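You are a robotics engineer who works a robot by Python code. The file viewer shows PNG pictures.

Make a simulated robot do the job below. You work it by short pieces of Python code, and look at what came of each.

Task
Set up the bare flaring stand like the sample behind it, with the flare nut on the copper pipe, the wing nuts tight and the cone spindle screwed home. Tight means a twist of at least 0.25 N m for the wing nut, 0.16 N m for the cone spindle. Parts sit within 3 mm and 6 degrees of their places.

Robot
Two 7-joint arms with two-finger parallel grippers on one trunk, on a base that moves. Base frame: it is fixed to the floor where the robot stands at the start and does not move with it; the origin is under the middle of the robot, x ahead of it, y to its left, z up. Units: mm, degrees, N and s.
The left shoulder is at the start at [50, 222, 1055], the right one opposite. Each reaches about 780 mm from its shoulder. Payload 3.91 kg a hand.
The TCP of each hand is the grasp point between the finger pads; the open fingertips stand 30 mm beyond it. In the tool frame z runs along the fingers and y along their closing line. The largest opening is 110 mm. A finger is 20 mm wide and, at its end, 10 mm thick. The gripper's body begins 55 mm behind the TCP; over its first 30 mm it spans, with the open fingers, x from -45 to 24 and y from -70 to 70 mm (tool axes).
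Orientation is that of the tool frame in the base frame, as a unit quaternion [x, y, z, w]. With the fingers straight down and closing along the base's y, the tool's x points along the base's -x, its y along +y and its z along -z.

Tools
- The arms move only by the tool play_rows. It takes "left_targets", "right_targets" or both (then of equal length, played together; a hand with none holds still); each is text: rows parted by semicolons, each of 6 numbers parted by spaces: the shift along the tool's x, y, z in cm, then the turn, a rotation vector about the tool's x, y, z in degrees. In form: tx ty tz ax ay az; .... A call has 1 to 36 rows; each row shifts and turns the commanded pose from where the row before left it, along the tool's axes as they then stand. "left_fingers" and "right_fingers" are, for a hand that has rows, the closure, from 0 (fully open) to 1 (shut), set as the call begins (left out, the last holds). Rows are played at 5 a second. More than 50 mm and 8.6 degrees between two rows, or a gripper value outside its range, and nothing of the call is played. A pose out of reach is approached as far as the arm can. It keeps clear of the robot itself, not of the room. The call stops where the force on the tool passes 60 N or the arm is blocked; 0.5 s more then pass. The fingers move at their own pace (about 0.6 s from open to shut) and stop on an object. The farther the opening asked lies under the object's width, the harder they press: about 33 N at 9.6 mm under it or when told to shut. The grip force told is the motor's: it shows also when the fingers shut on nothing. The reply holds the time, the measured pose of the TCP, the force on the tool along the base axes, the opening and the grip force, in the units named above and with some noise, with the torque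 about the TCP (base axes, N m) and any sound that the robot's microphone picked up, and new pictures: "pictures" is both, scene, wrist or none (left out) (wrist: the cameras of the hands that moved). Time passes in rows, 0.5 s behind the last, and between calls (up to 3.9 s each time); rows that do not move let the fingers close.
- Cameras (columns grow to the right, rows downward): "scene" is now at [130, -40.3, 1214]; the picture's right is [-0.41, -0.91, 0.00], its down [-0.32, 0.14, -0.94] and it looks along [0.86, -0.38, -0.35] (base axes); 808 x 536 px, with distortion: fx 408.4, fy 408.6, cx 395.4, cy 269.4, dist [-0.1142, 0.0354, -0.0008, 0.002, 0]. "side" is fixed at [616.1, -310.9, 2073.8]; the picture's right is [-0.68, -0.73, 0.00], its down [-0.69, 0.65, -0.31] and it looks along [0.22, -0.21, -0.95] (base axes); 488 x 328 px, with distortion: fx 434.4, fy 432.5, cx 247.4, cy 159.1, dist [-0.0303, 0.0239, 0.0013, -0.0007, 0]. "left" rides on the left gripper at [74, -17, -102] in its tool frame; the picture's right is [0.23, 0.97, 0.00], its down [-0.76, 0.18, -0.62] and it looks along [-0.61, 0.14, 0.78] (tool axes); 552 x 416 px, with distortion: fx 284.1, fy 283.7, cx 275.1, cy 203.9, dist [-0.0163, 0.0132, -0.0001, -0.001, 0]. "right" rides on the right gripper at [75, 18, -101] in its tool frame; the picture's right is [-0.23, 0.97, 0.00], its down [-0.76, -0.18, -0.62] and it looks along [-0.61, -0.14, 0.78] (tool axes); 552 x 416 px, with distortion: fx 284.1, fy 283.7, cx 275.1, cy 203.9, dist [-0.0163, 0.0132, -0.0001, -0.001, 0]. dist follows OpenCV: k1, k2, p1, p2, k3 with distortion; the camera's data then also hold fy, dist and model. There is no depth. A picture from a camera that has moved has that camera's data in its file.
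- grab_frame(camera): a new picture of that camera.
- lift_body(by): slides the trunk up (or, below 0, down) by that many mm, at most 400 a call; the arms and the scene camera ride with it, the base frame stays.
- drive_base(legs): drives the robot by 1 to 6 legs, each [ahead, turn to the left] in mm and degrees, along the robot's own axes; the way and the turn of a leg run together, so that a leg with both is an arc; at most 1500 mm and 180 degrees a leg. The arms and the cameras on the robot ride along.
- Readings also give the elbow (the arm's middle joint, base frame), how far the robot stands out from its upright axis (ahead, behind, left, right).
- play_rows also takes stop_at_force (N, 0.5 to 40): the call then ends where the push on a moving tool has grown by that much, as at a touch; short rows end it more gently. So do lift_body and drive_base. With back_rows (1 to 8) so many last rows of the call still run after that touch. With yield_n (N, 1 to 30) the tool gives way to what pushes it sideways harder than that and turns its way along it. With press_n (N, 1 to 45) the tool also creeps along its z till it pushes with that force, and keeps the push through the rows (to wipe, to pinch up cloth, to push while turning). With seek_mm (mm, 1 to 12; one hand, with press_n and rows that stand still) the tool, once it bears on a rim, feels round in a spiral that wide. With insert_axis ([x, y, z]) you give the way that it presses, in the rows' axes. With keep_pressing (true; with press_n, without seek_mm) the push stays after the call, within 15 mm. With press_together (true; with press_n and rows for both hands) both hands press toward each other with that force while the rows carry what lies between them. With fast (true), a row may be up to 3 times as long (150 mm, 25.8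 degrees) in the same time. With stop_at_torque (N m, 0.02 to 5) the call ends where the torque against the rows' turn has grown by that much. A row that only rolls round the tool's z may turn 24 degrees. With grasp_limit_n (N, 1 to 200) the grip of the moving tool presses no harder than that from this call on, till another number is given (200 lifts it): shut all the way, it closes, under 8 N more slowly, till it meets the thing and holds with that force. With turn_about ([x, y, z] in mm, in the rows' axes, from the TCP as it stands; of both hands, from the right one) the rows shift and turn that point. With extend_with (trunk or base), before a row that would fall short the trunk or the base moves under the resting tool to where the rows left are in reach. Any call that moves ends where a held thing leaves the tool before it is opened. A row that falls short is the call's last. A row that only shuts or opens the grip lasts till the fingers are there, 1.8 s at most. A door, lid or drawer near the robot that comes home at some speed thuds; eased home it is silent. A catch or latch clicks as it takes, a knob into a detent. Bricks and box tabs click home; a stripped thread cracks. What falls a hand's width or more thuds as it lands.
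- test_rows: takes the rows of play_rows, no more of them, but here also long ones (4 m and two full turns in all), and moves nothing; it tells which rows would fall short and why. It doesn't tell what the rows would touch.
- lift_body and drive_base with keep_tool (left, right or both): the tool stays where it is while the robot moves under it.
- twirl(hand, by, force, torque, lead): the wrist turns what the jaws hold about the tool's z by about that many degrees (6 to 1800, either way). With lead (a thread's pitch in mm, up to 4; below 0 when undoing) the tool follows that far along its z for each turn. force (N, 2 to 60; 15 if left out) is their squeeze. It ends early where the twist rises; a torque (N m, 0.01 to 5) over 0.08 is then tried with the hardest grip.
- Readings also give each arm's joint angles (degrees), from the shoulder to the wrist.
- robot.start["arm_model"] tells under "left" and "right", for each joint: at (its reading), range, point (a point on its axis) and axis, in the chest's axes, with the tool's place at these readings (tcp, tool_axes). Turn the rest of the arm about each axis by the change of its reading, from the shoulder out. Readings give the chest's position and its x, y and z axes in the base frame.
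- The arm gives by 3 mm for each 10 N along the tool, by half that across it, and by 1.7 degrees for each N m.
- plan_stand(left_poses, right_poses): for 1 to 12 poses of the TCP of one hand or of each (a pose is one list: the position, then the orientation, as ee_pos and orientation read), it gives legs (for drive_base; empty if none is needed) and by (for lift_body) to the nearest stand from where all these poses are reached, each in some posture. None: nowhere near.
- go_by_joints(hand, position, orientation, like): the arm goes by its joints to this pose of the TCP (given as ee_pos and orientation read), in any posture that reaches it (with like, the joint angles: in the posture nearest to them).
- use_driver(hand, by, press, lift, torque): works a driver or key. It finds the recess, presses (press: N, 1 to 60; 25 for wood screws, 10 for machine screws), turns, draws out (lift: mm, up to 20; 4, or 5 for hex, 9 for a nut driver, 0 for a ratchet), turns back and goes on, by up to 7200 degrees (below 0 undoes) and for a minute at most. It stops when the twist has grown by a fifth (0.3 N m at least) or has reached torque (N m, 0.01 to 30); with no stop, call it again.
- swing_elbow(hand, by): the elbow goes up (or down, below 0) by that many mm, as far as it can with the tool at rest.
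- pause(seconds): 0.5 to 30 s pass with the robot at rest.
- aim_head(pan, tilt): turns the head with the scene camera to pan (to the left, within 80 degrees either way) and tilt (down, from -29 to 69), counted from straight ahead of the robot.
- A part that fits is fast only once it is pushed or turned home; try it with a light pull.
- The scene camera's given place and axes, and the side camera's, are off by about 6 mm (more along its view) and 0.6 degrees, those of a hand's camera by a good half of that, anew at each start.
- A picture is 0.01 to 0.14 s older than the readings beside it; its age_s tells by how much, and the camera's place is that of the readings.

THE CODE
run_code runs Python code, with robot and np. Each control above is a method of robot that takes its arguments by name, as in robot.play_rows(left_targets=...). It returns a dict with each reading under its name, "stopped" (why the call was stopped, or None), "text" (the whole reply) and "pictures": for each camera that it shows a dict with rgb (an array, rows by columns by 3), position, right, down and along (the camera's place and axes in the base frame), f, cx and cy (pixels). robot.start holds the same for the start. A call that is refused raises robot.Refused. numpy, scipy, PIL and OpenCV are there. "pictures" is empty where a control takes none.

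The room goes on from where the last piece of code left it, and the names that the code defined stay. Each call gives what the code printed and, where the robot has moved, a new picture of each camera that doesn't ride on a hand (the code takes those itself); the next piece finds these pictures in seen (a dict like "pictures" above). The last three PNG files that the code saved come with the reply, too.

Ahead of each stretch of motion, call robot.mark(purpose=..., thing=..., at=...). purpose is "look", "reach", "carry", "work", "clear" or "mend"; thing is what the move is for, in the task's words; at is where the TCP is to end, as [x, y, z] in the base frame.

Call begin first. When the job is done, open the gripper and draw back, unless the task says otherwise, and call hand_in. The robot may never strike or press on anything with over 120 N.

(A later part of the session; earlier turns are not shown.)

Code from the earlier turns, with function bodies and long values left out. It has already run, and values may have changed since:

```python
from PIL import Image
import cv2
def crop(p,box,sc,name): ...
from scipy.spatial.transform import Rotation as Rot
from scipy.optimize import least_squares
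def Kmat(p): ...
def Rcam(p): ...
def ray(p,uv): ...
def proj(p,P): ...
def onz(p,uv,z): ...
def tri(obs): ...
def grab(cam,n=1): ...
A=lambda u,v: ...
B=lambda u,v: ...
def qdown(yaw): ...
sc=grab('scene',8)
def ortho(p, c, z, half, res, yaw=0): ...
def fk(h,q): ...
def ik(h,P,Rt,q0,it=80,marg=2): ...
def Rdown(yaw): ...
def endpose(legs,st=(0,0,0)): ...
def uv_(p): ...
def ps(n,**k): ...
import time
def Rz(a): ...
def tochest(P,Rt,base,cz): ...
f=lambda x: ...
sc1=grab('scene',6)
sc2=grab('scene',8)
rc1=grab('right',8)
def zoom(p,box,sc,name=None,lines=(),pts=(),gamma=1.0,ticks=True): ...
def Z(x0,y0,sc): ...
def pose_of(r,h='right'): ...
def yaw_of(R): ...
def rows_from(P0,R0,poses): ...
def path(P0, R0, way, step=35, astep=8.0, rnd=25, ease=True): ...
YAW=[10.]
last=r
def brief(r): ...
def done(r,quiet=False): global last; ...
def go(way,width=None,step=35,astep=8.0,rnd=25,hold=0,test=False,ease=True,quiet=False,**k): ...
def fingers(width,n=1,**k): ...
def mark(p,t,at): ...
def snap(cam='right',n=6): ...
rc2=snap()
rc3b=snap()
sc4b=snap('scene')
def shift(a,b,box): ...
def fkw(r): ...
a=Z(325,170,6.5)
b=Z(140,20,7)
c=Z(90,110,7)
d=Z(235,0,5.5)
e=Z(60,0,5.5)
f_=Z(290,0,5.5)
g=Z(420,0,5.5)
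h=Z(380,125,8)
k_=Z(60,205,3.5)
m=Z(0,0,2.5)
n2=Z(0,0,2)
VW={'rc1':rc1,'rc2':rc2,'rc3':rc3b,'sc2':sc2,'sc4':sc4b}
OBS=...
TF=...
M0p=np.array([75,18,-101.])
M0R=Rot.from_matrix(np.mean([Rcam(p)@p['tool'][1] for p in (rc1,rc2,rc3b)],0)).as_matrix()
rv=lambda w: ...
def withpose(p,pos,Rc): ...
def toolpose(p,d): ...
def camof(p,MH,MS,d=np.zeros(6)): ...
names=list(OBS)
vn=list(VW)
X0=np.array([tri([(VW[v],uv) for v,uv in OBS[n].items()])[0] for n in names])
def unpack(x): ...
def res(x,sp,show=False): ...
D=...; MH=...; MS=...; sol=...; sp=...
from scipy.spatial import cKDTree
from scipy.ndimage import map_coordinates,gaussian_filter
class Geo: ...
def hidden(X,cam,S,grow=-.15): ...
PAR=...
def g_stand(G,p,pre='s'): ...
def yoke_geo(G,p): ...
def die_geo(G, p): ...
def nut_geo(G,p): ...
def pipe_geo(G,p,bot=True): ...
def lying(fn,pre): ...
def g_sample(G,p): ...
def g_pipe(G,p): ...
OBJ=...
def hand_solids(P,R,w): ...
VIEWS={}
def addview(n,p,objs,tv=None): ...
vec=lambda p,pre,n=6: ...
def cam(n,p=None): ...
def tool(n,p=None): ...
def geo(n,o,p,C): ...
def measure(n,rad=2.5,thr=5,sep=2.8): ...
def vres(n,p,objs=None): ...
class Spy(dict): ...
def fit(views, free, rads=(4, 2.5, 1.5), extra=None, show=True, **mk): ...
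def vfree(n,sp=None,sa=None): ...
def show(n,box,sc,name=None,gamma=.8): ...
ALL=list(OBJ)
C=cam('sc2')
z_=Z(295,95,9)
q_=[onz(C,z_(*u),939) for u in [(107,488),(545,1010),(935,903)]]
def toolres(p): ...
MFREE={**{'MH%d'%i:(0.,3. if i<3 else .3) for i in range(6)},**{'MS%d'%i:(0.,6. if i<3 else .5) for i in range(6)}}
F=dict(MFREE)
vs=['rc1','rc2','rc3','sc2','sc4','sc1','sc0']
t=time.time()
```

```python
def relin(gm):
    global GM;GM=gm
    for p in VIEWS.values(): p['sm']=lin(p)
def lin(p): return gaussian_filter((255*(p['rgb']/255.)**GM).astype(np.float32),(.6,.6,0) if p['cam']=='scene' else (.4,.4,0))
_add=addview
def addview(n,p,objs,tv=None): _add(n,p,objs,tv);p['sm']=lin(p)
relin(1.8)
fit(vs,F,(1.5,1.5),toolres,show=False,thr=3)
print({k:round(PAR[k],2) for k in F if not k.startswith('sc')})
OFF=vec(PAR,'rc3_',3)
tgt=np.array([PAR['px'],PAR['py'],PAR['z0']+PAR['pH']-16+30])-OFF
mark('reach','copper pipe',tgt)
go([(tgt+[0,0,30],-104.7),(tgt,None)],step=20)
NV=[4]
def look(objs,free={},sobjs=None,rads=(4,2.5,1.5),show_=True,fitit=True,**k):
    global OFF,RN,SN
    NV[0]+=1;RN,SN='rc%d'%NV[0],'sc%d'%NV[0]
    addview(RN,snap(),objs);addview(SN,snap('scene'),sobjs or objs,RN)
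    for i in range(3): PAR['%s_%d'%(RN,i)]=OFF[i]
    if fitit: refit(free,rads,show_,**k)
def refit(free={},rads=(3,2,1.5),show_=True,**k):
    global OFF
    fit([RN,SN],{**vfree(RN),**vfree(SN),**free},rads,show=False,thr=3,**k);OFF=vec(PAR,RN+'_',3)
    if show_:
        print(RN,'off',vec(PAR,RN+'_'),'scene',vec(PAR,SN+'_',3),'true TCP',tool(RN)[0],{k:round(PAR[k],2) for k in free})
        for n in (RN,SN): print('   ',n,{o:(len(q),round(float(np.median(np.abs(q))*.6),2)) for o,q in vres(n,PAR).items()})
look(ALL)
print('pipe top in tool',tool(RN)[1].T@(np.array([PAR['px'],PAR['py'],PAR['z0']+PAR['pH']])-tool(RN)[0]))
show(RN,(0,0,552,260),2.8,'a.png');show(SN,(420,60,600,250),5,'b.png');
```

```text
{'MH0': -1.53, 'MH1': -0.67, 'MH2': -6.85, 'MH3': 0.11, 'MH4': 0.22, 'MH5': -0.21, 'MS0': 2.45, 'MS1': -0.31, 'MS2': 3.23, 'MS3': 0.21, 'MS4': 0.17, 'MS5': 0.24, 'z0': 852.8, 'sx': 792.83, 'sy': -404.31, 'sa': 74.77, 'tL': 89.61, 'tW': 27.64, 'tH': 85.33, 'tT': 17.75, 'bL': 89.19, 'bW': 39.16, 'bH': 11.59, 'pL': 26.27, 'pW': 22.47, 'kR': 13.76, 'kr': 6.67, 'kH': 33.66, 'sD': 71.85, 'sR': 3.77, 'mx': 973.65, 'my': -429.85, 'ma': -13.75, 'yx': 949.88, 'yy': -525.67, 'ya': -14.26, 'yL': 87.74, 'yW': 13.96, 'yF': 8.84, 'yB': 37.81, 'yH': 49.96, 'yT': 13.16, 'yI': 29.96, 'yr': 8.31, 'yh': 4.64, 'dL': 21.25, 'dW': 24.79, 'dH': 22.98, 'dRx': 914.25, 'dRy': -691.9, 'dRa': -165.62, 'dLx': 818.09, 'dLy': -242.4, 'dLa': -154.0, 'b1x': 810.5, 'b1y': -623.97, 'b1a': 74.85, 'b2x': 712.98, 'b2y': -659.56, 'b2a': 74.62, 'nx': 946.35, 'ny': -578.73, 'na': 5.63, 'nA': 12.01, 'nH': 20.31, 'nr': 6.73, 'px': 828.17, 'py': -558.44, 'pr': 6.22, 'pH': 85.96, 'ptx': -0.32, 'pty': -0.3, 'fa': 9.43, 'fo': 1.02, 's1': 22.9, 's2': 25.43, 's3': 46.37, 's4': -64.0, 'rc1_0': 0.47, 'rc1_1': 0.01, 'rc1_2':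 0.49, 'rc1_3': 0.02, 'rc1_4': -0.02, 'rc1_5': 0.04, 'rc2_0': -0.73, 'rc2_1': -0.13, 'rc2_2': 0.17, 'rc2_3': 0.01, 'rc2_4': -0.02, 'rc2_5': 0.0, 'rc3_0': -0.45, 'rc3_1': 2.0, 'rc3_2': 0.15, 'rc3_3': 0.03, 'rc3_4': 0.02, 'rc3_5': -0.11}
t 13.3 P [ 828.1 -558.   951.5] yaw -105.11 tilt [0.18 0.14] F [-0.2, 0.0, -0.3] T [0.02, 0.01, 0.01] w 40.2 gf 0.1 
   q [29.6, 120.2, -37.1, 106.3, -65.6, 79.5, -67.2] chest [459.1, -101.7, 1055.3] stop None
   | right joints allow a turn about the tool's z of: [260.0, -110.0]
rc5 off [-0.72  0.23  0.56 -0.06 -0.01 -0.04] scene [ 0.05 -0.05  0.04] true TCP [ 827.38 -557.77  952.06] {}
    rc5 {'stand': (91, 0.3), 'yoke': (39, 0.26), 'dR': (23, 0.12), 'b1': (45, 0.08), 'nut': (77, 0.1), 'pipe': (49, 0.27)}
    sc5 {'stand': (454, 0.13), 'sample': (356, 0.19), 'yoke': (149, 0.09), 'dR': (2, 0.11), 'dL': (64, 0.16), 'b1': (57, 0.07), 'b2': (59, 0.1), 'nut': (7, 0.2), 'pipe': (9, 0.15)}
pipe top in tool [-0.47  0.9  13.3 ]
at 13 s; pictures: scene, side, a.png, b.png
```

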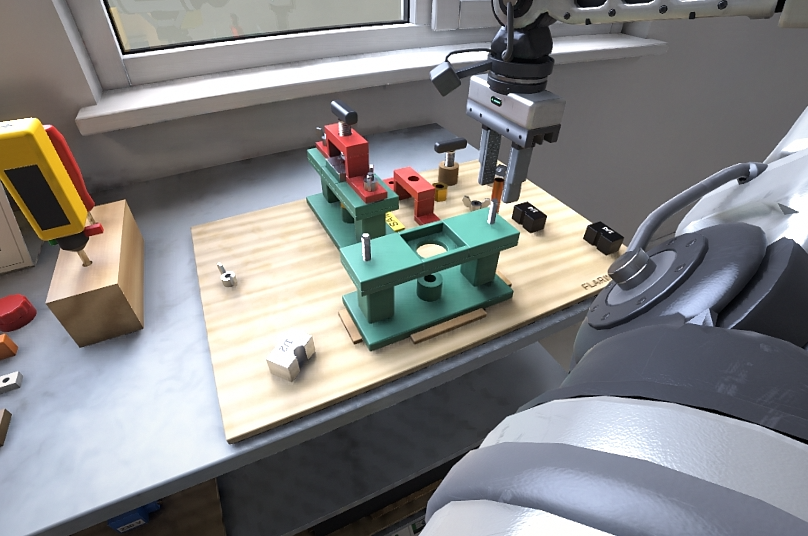

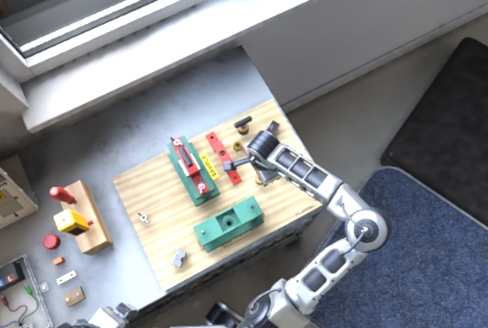

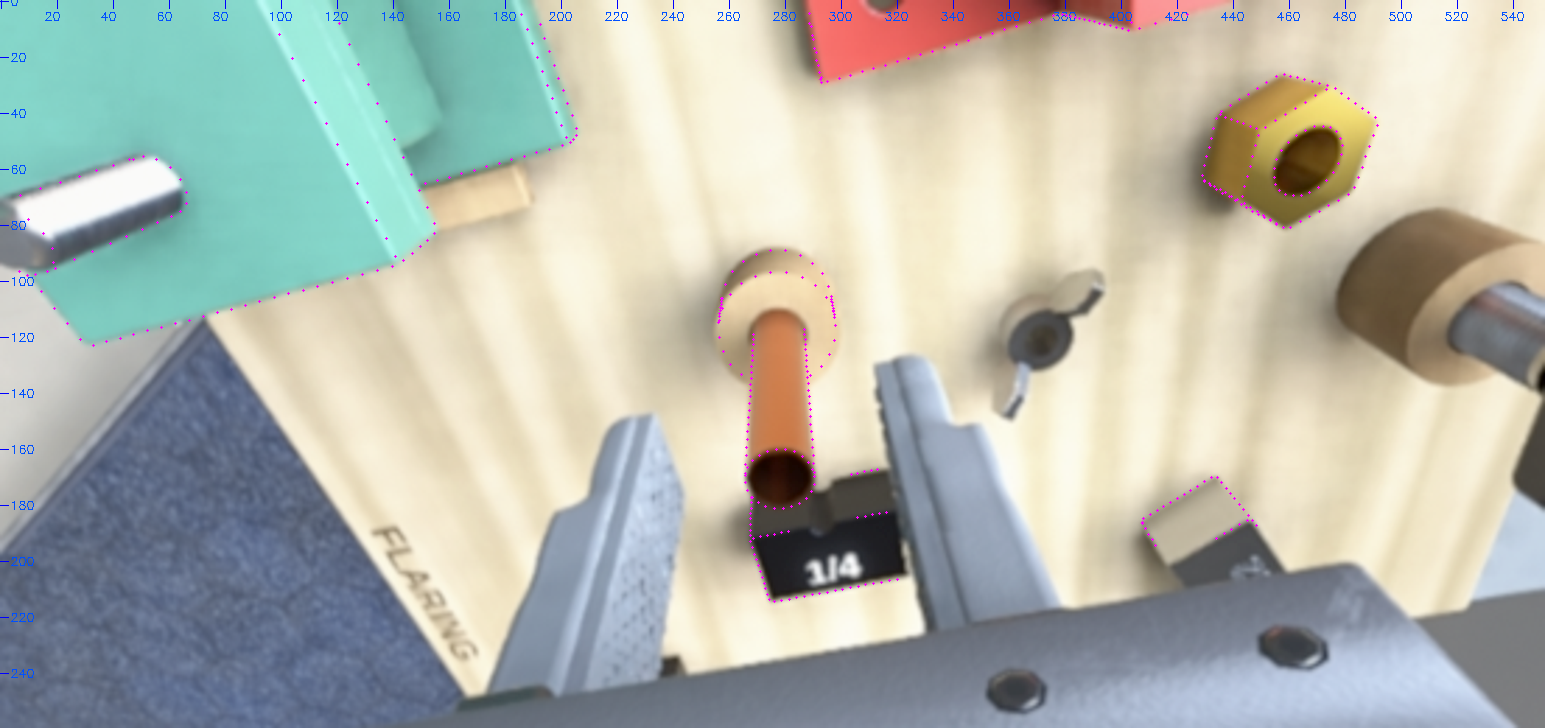

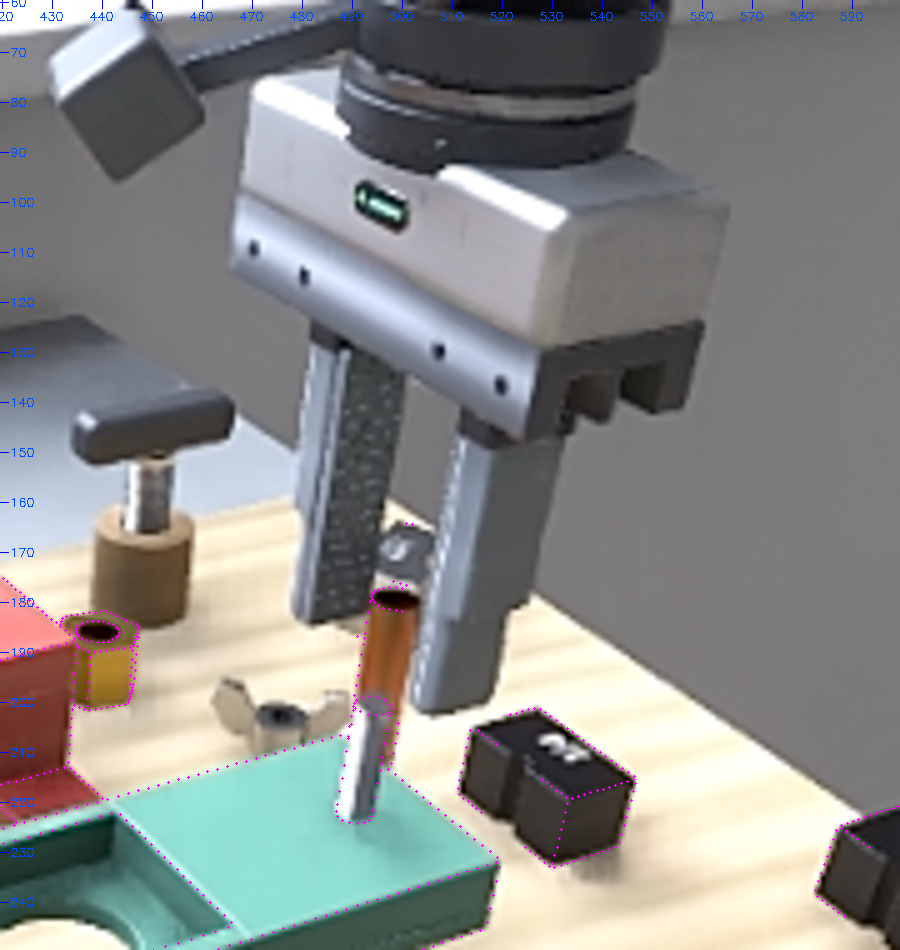

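```python
done(robot.play_rows(right_targets='-0.03 0.07 0 0 0 0; 0 0 0 0 0 0; 0 0 0 0 0 0',right_fingers=1.0))
assert 8<last['right_grip_width']<15
S0=np.array([PAR['sx'],PAR['sy'],0.]);ZT=PAR['z0']+PAR['tH']
P0,_=pose_of(last)
mark('carry','copper pipe',S0+[0,0,964])
go([(P0+[0,0,125],-105.2),(S0+[0,0,1080],None),(S0+[0,0,1046],None)],step=28,rnd=35)
def held(fn,pre):
    def f(G,p):
        P,R=tool(VIEWS[G.view]['tv'],p)   # the part's z is up: tool x,y,z -> -x,y,-z
        fn(G.at(P+R@np.array([p[pre+'x'],p[pre+'y'],p[pre+'z']]),R@rv([p[pre+'rx'],p[pre+'ry'],0])@np.diag([-1.,1,-1])@Rz(p[pre+'a'])),p)
    return f
def heldpose(pre,n=None):
    G=Geo();G.view=n or RN;held(lambda G,p:0,pre)(G,PAR);return G.P,G.R
OBJ['hpipe']=held(pipe_geo,'hp');PAR.update(hpx=0,hpy=0,hpz=13.3,hprx=0,hpry=0,hpa=0)
REST=[o for o in ALL if o!='pipe']
look(REST+['hpipe'],dict(hpx=1.,hpy=.3,hpz=.5,hprx=1.,hpry=2.))
P,R=heldpose('hp');print('top',P-S0,'bottom',P-R[:,2]*PAR['pH']-S0)
show(RN,(100,0,460,240),4,'a.png');show(SN,(340,90,530,310),5,'b.png');
```

```text
t 14.2 P [ 831.  -560.4  952.2] yaw -105.11 tilt [0.2 0.3] F [-0.1, 0.5, -0.2] T [0.0, 0.02, 0.02] w 11.2 gf 32.5 
   q [29.4, 120.0, -36.8, 105.9, -65.6, 79.7, -67.3] chest [459.2, -101.7, 1055.3] stop None
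   | right_mean force: [-0.26, 0.0, 0.07]
   | right joints allow a turn about the tool's z of: [260.0, -110.0]
t 17.1 P [ 789.1 -402.2 1046.7] yaw -105.21 tilt [0.18 0.14] F [0.2, 0.6, 0.7] T [0.0, -0.02, 0.01] w 11.2 gf 33.0 
   q [22.4, 129.5, -4.3, 122.9, -47.8, 87.2, -42.0] chest [459.5, -101.6, 1055.2] stop None
   | right joints allow a turn about the tool's z of: [220.0, -150.0]
rc6 off [-0.84 -0.64  0.7  -0.11 -0.02  0.06] scene [ 0.1  -0.19  0.03] true TCP [ 788.26 -402.84 1047.4 ] {'hpx': -0.12, 'hpy': -0.01, 'hpz': 13.66, 'hprx': -0.24, 'hpry': -0.21}
    rc6 {'stand': (194, 0.16), 'sample': (126, 0.18), 'yoke': (285, 0.18), 'nut': (42, 0.08), 'hpipe': (43, 0.19)}
    sc6 {'stand': (443, 0.12), 'sample': (354, 0.18), 'yoke': (132, 0.1), 'dR': (48, 0.12), 'dL': (61, 0.14), 'b1': (61, 0.07), 'b2': (57, 0.12), 'hpipe': (25, 0.16)}
top [  -4.56    1.36 1033.75] bottom [ -3.99   1.01 947.79]
at 17 s; pictures: scene, side, a.png, b.png
```

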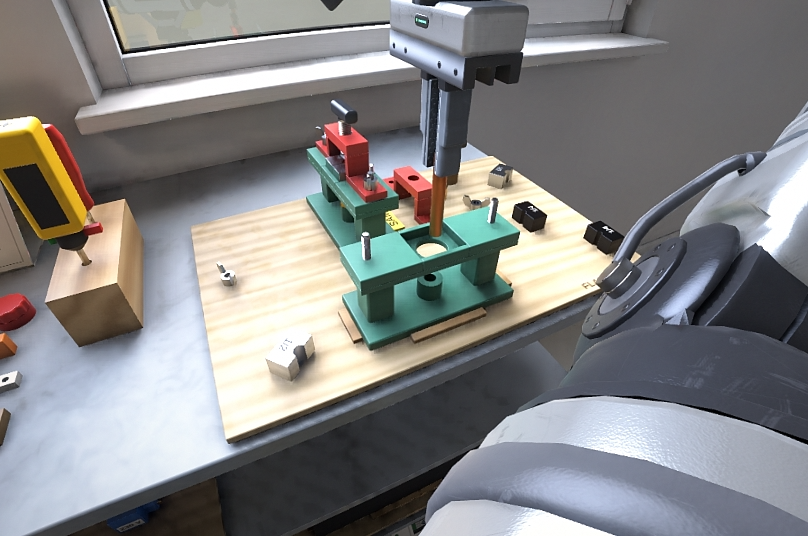

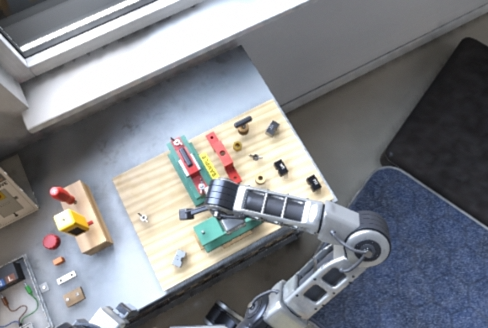

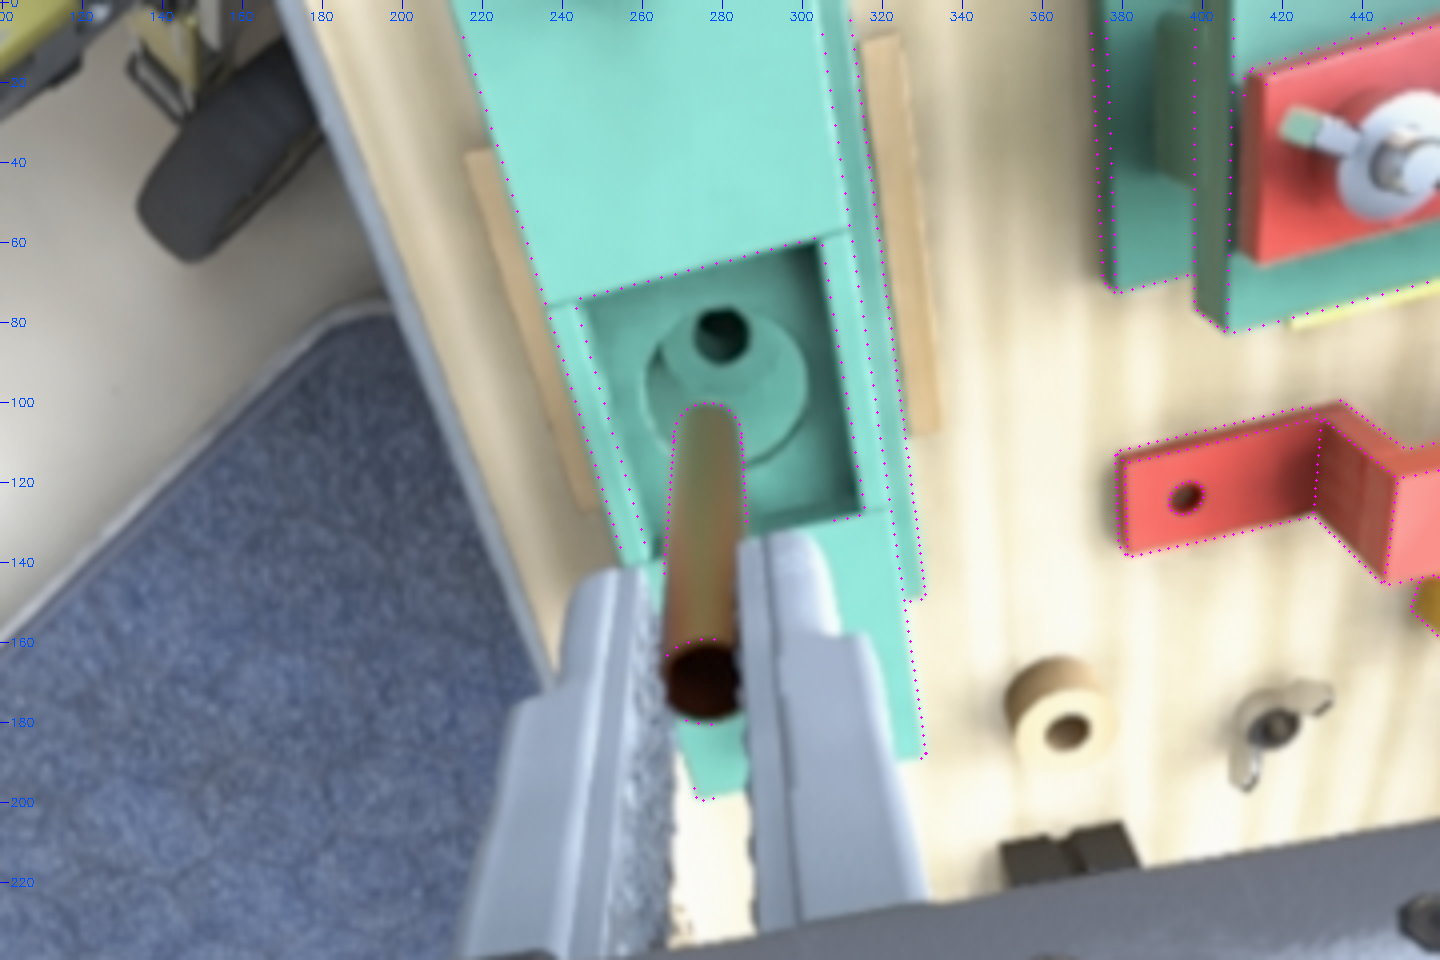

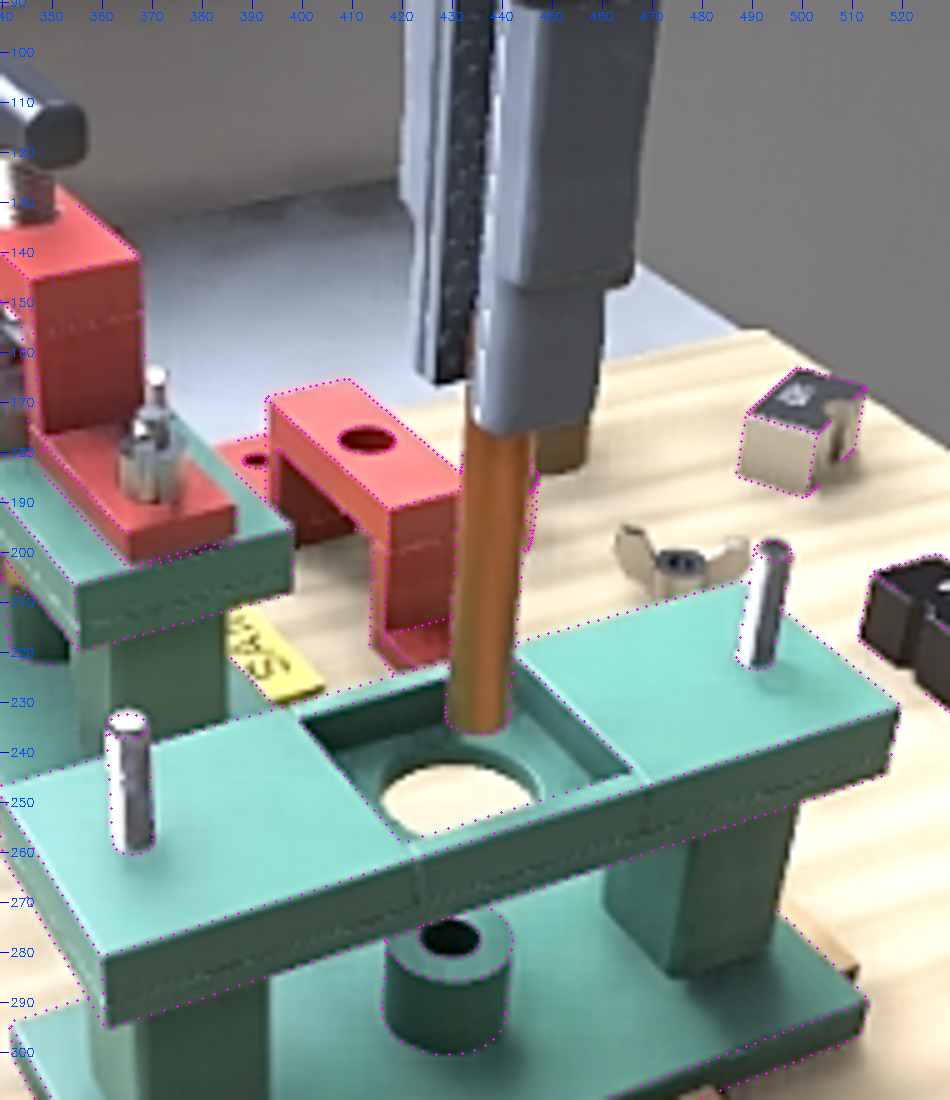

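```python
CUR=list(tool(RN))
def go(way,width=None,step=35,astep=8.0,rnd=25,hold=0,test=False,ease=True,quiet=False,**k):
    P0,R0=CUR;pp,y=path(P0,R0,way,step,astep,rnd,ease);pp=pp+[pp[-1]]*hold
    rows=rows_from(P0,R0,pp)
    if test: print(len(pp),robot.test_rows(right_targets=rows)['text']);return
    if width is not None: k['right_fingers']=float(np.clip(1-width/110,0,1))
    r=robot.play_rows(right_targets=rows,**k);YAW[0]=y
    if r['stopped'] or 'press_n' in k or 'yield_n' in k: P,R=pose_of(r);CUR[:]=[P+OFF,R]
    else: CUR[:]=pp[-1]
    return done(r,quiet)
_refit=refit
def refit(free={},rads=(3,2,1.5),show_=True,**k):
    _refit(free,rads,show_,**k)
    if show_: print('    true-expected',tool(RN)[0]-CUR[0])
    CUR[:]=tool(RN)
P,R=heldpose('hp');bot=P-R[:,2]*PAR['pH'];ZK=PAR['z0']+PAR['kH']
d_=S0+[0,0,ZK+3]-bot
go([(CUR[0]+[d_[0],d_[1],-25],-105.2),(CUR[0]+d_,None)],step=16,hold=1)
look(REST+['hpipe'])
P,R=heldpose('hp');print('top',P-S0,'bottom',P-R[:,2]*PAR['pH']-S0,ZK)
show(RN,(100,0,460,240),4,'a.png');show(SN,(380,190,480,310),9,'b.png');
```

```text
t 18.7 P [ 794.  -404.3  989. ] yaw -105.11 tilt [-0.2 -0.3] F [0.2, -0.6, -1.0] T [-0.02, 0.0, -0.03] w 11.2 gf 33.2 
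   q [19.6, 125.7, -10.4, 128.6, -56.1, 79.3, -38.7] chest [459.6, -101.6, 1055.1] stop None
   | right joints allow a turn about the tool's z of: [220.0, -140.0]
rc7 off [-0.44  0.69 -0.62 -0.06  0.09 -0.04] scene [ 0.07 -0.05  0.03] true TCP [ 793.56 -403.61  988.38] {}
    rc7 {'stand': (172, 0.17), 'sample': (121, 0.27), 'yoke': (215, 0.18), 'nut': (2, 0.17), 'hpipe': (11, 0.15)}
    sc7 {'stand': (420, 0.11), 'sample': (355, 0.18), 'yoke': (54, 0.08), 'dR': (24, 0.19), 'dL': (63, 0.15), 'b1': (62, 0.07), 'b2': (57, 0.17), 'hpipe': (5, 0.11)}
    true-expected [ 1.31  0.24 -0.7 ]
top [  0.62   0.5  974.72] bottom [  0.45  -0.45 888.77] 886.4631832041412
at 19 s; pictures: scene, side, a.png, b.png
```

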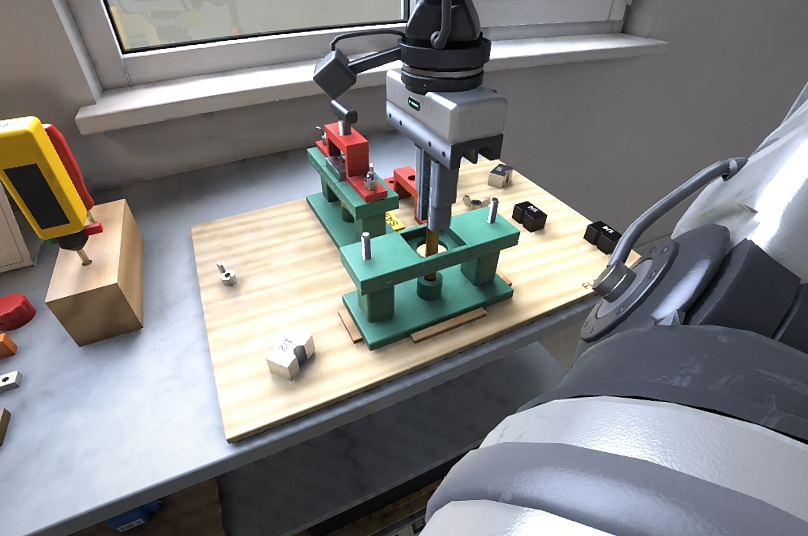

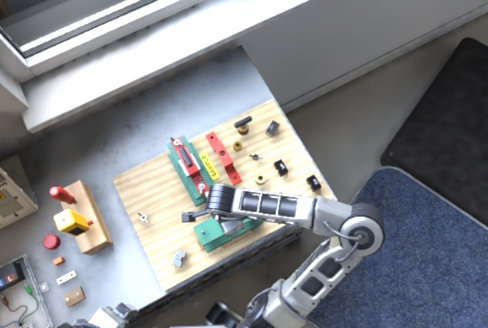

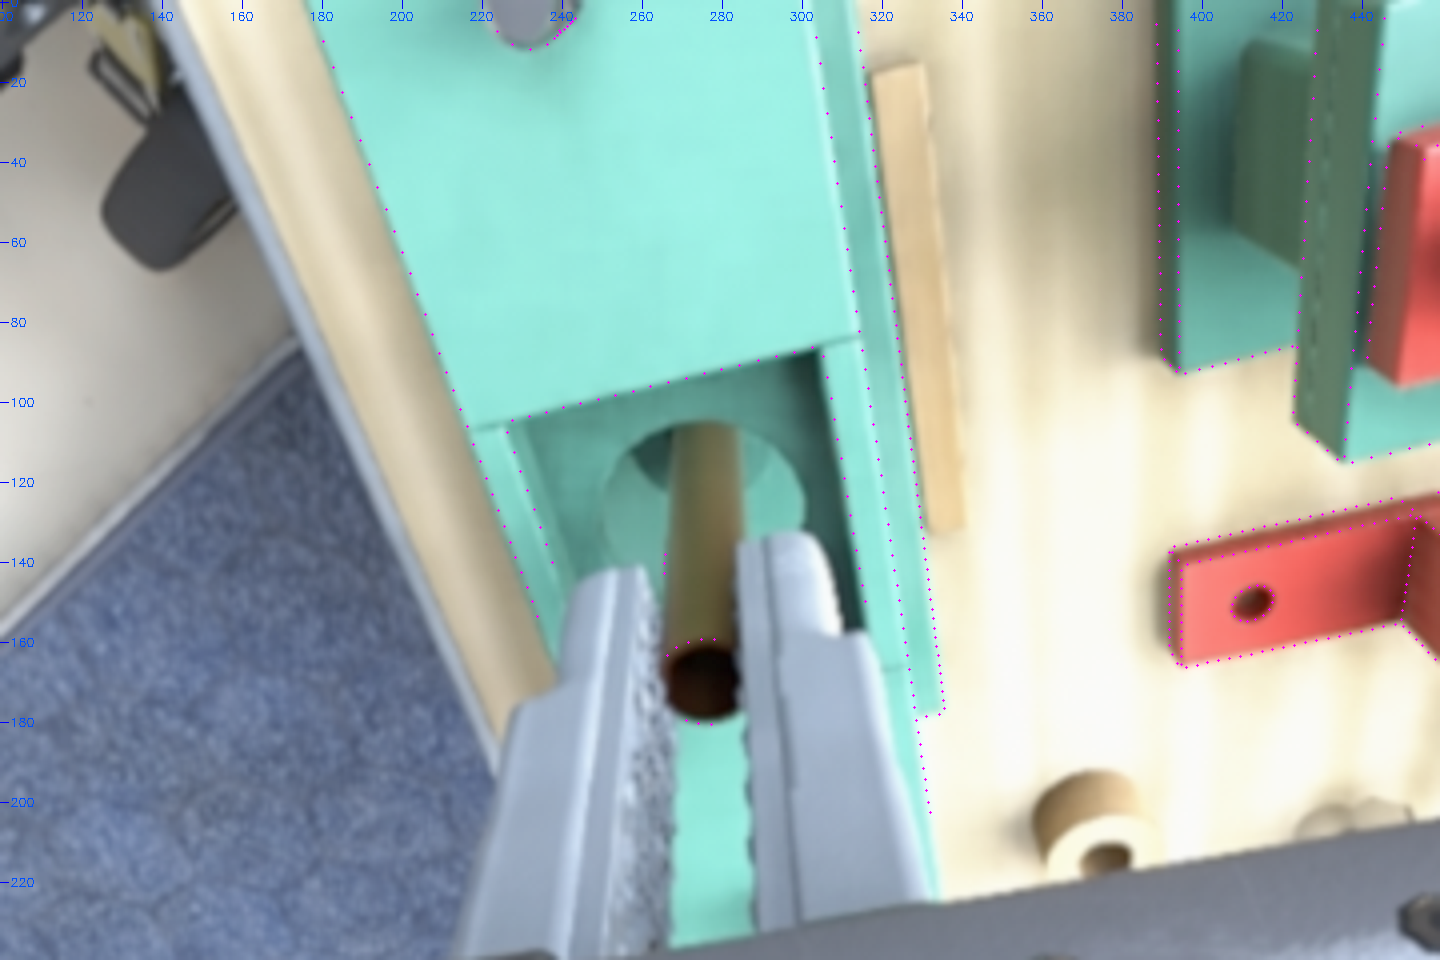

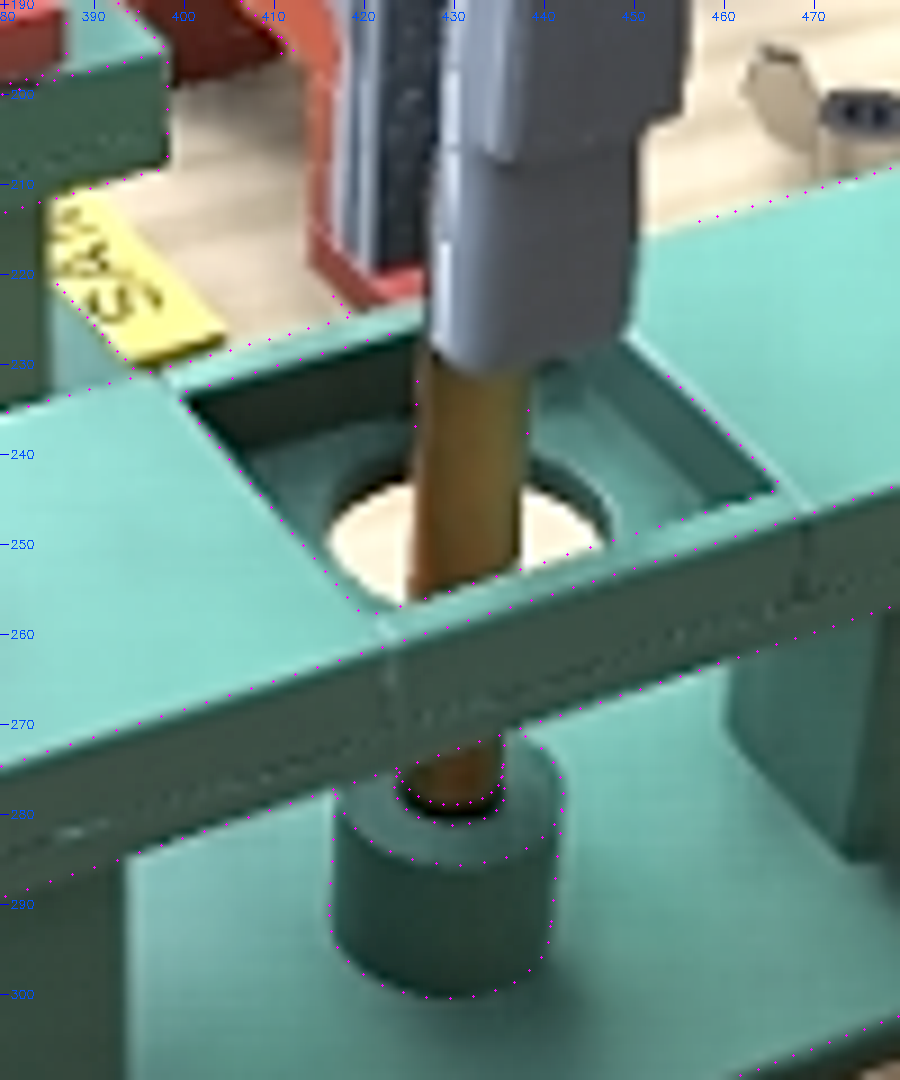

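```python
c0=CUR[0].copy()
go([(c0+[-.4,.1,-2.5],None),(c0+[-.5,0,-27],None)],step=3,rnd=1,stop_at_force=5)
look(REST+['hpipe'],dict(hpx=.5,hpz=.5))
P,R=heldpose('hp');print('top',P-S0,'bottom',P-R[:,2]*PAR['pH']-S0,ZK)
show(RN,(100,0,460,240),4,'a.png');show(SN,(380,190,480,310),9,'b.png');
```

```text
t 21.5 P [ 794.  -404.6  964.1] yaw -105.27 tilt [-0.27 -0.21] F [0.7, -0.2, 0.1] T [-0.06, 0.04, 0.02] w 11.2 gf 33.3 
   q [18.4, 124.0, -13.2, 130.6, -59.8, 75.9, -37.2] chest [459.6, -101.5, 1055.1] stop stopped in row 11 (right hand): the force on the tool changed by as much as was asked; the commanded pose now lies on the row's line, as far along as the tool got
   | right joints allow a turn about the tool's z of: [220.0, -140.0]
   | stopped in row 11 (right hand): the force on the tool changed by as much as was asked; the commanded pose now lies on the row's line, as far along as the tool got
rc8 off [-0.47  1.18  0.34 -0.    0.02  0.14] scene [ 0.03 -0.05  0.02] true TCP [ 793.53 -403.42  964.44] {'hpx': -0.19, 'hpz': 13.67}
    rc8 {'stand': (165, 0.15), 'sample': (118, 0.33), 'yoke': (158, 0.19), 'hpipe': (7, 0.21)}
    sc8 {'stand': (418, 0.11), 'sample': (352, 0.19), 'yoke': (50, 0.1), 'dL': (62, 0.16), 'b1': (60, 0.07), 'b2': (60, 0.15)}
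    true-expected [-0.03  0.49  0.96]
top [  0.57   0.66 950.78] bottom [  0.39  -0.06 864.82] 886.4631832041412
at 21 s; pictures: scene, side, a.png, b.png
```

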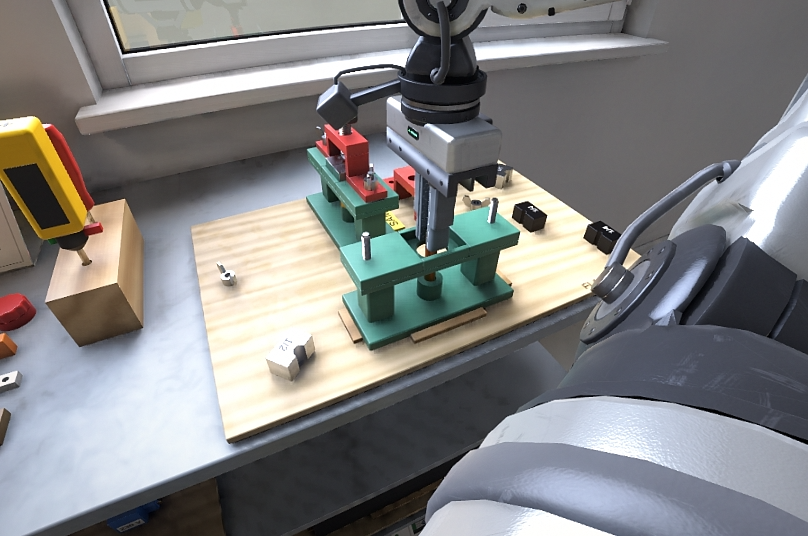

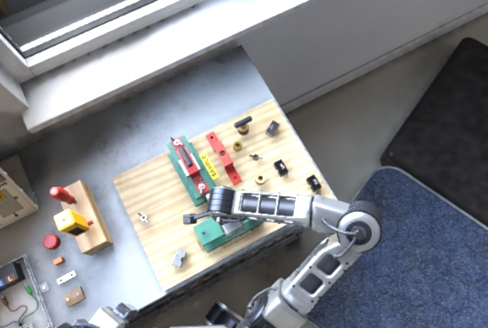

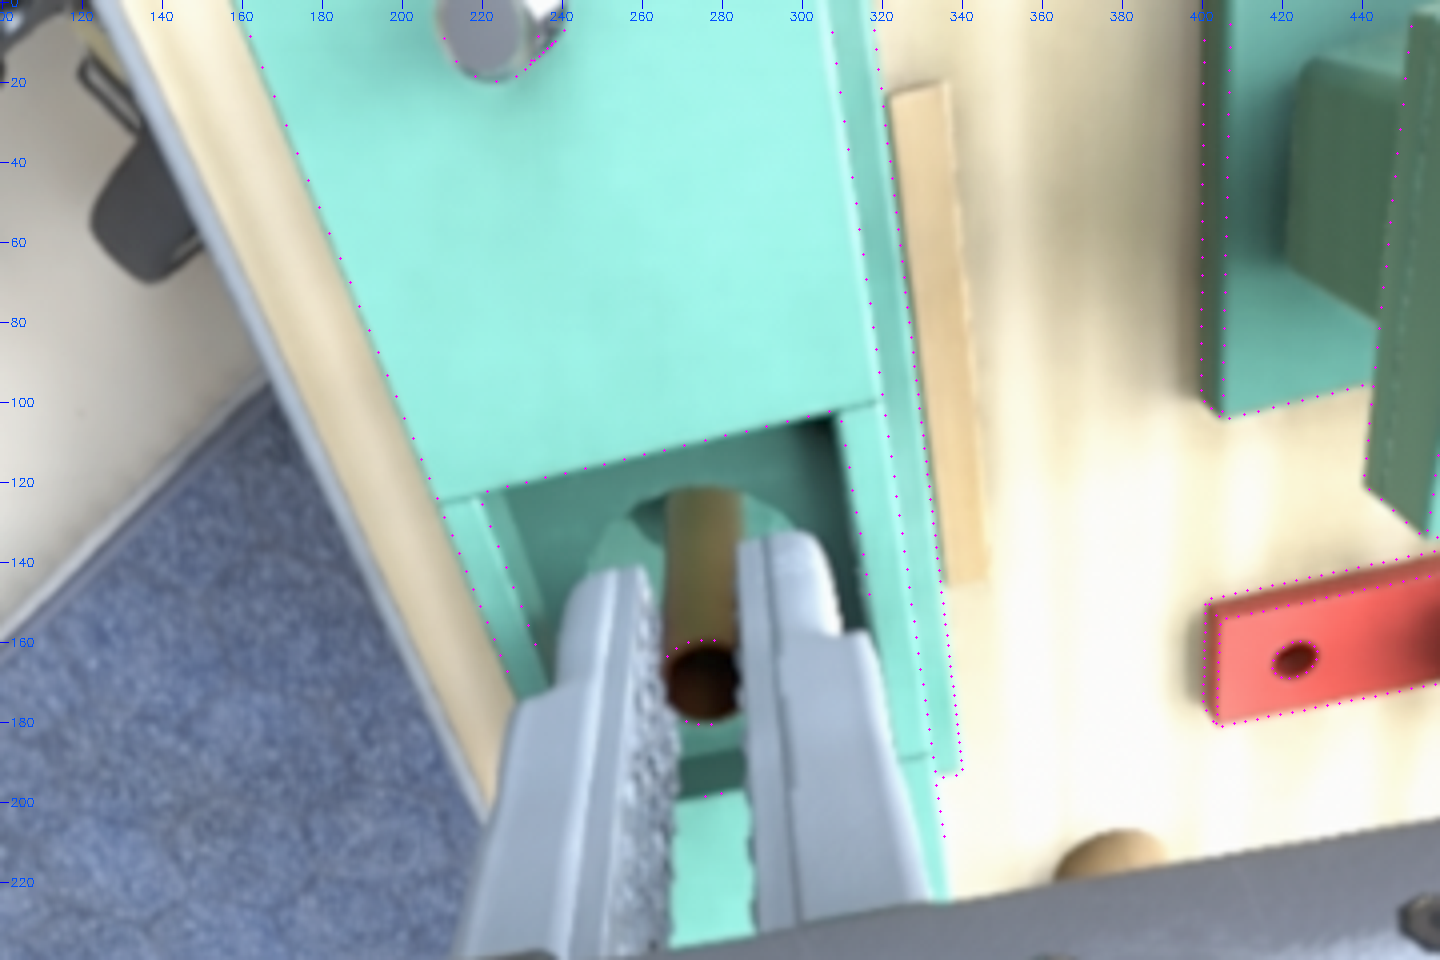

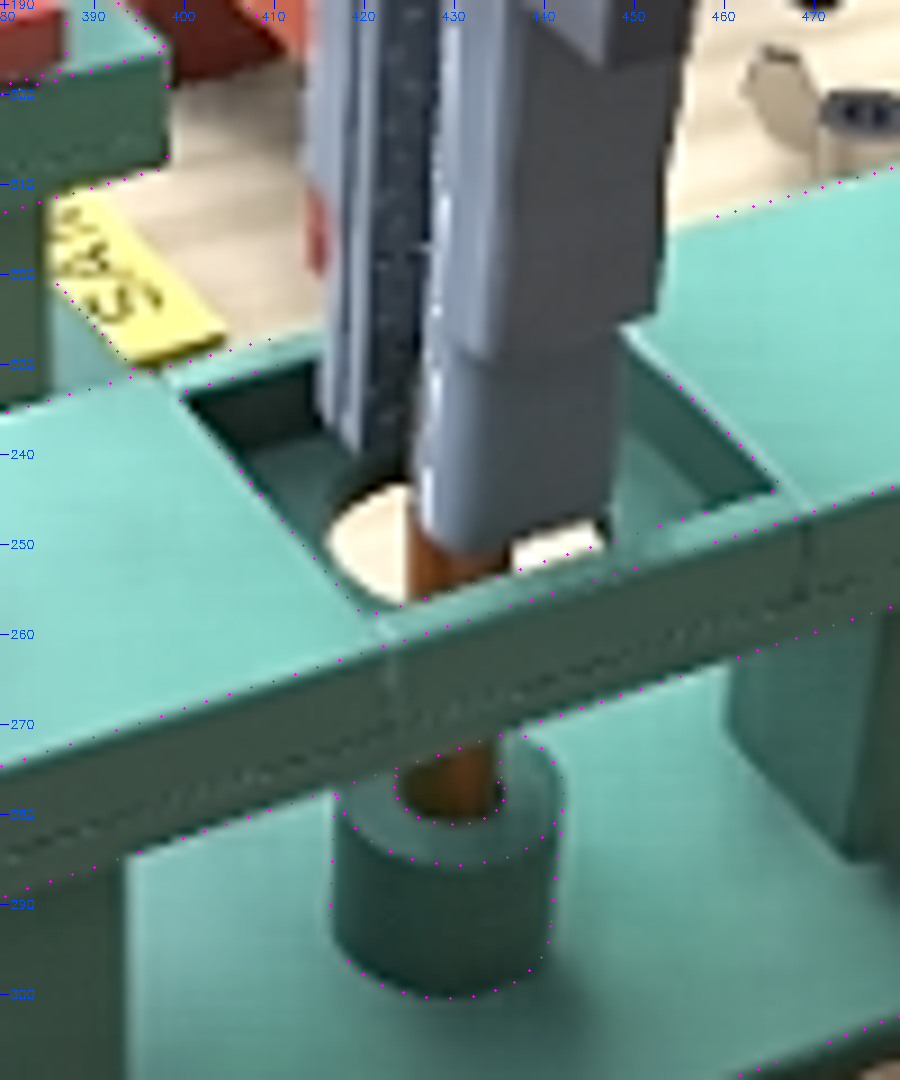

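```python
def wire(fn,P,R,C):
    G=Geo(C['position']).at(P,R);fn(G,PAR);return [e[0] for e in G.E]
ims=[]
for n,box in (('sc2',(334,194,358,218)),('sc1',(540,374,564,398))):
    C=cam(n);row=[zoom(C,box,18,gamma=.6,ticks=False)]
    for a_ in (0,30): row.append(zoom(C,box,18,gamma=.6,ticks=False,lines=wire(nut_geo,[PAR['mx'],PAR['my'],ZK],Rz(PAR['ma']+a_),C)))
    ims.append(np.hstack(row))
Image.fromarray(np.vstack(ims)).save('a.png')
print('holder top',tri([(cam('sc2'),h(551,316)),(cam('rc3'),f_(1097,480)),(cam('rc2'),d(1179,806))]))
print('handle top mid',tri([(cam('sc2'),h(566,120)),(cam('rc3'),f_(1288,580)),(cam('rc2'),d(1268,885))]))
zoom(cam('rc7'),(380,0,552,150),7,'b.png');zoom(cam('rc6'),(330,0,552,215),6,'c.png');
```

```text
holder top (array([ 974.34, -628.04,  883.34]), [0.4, 1.3, 1.1])
handle top mid (array([ 973.69, -626.56,  926.01]), [0.5, 0.2, 0.4])
at 21 s; pictures: a.png, b.png, c.png
```

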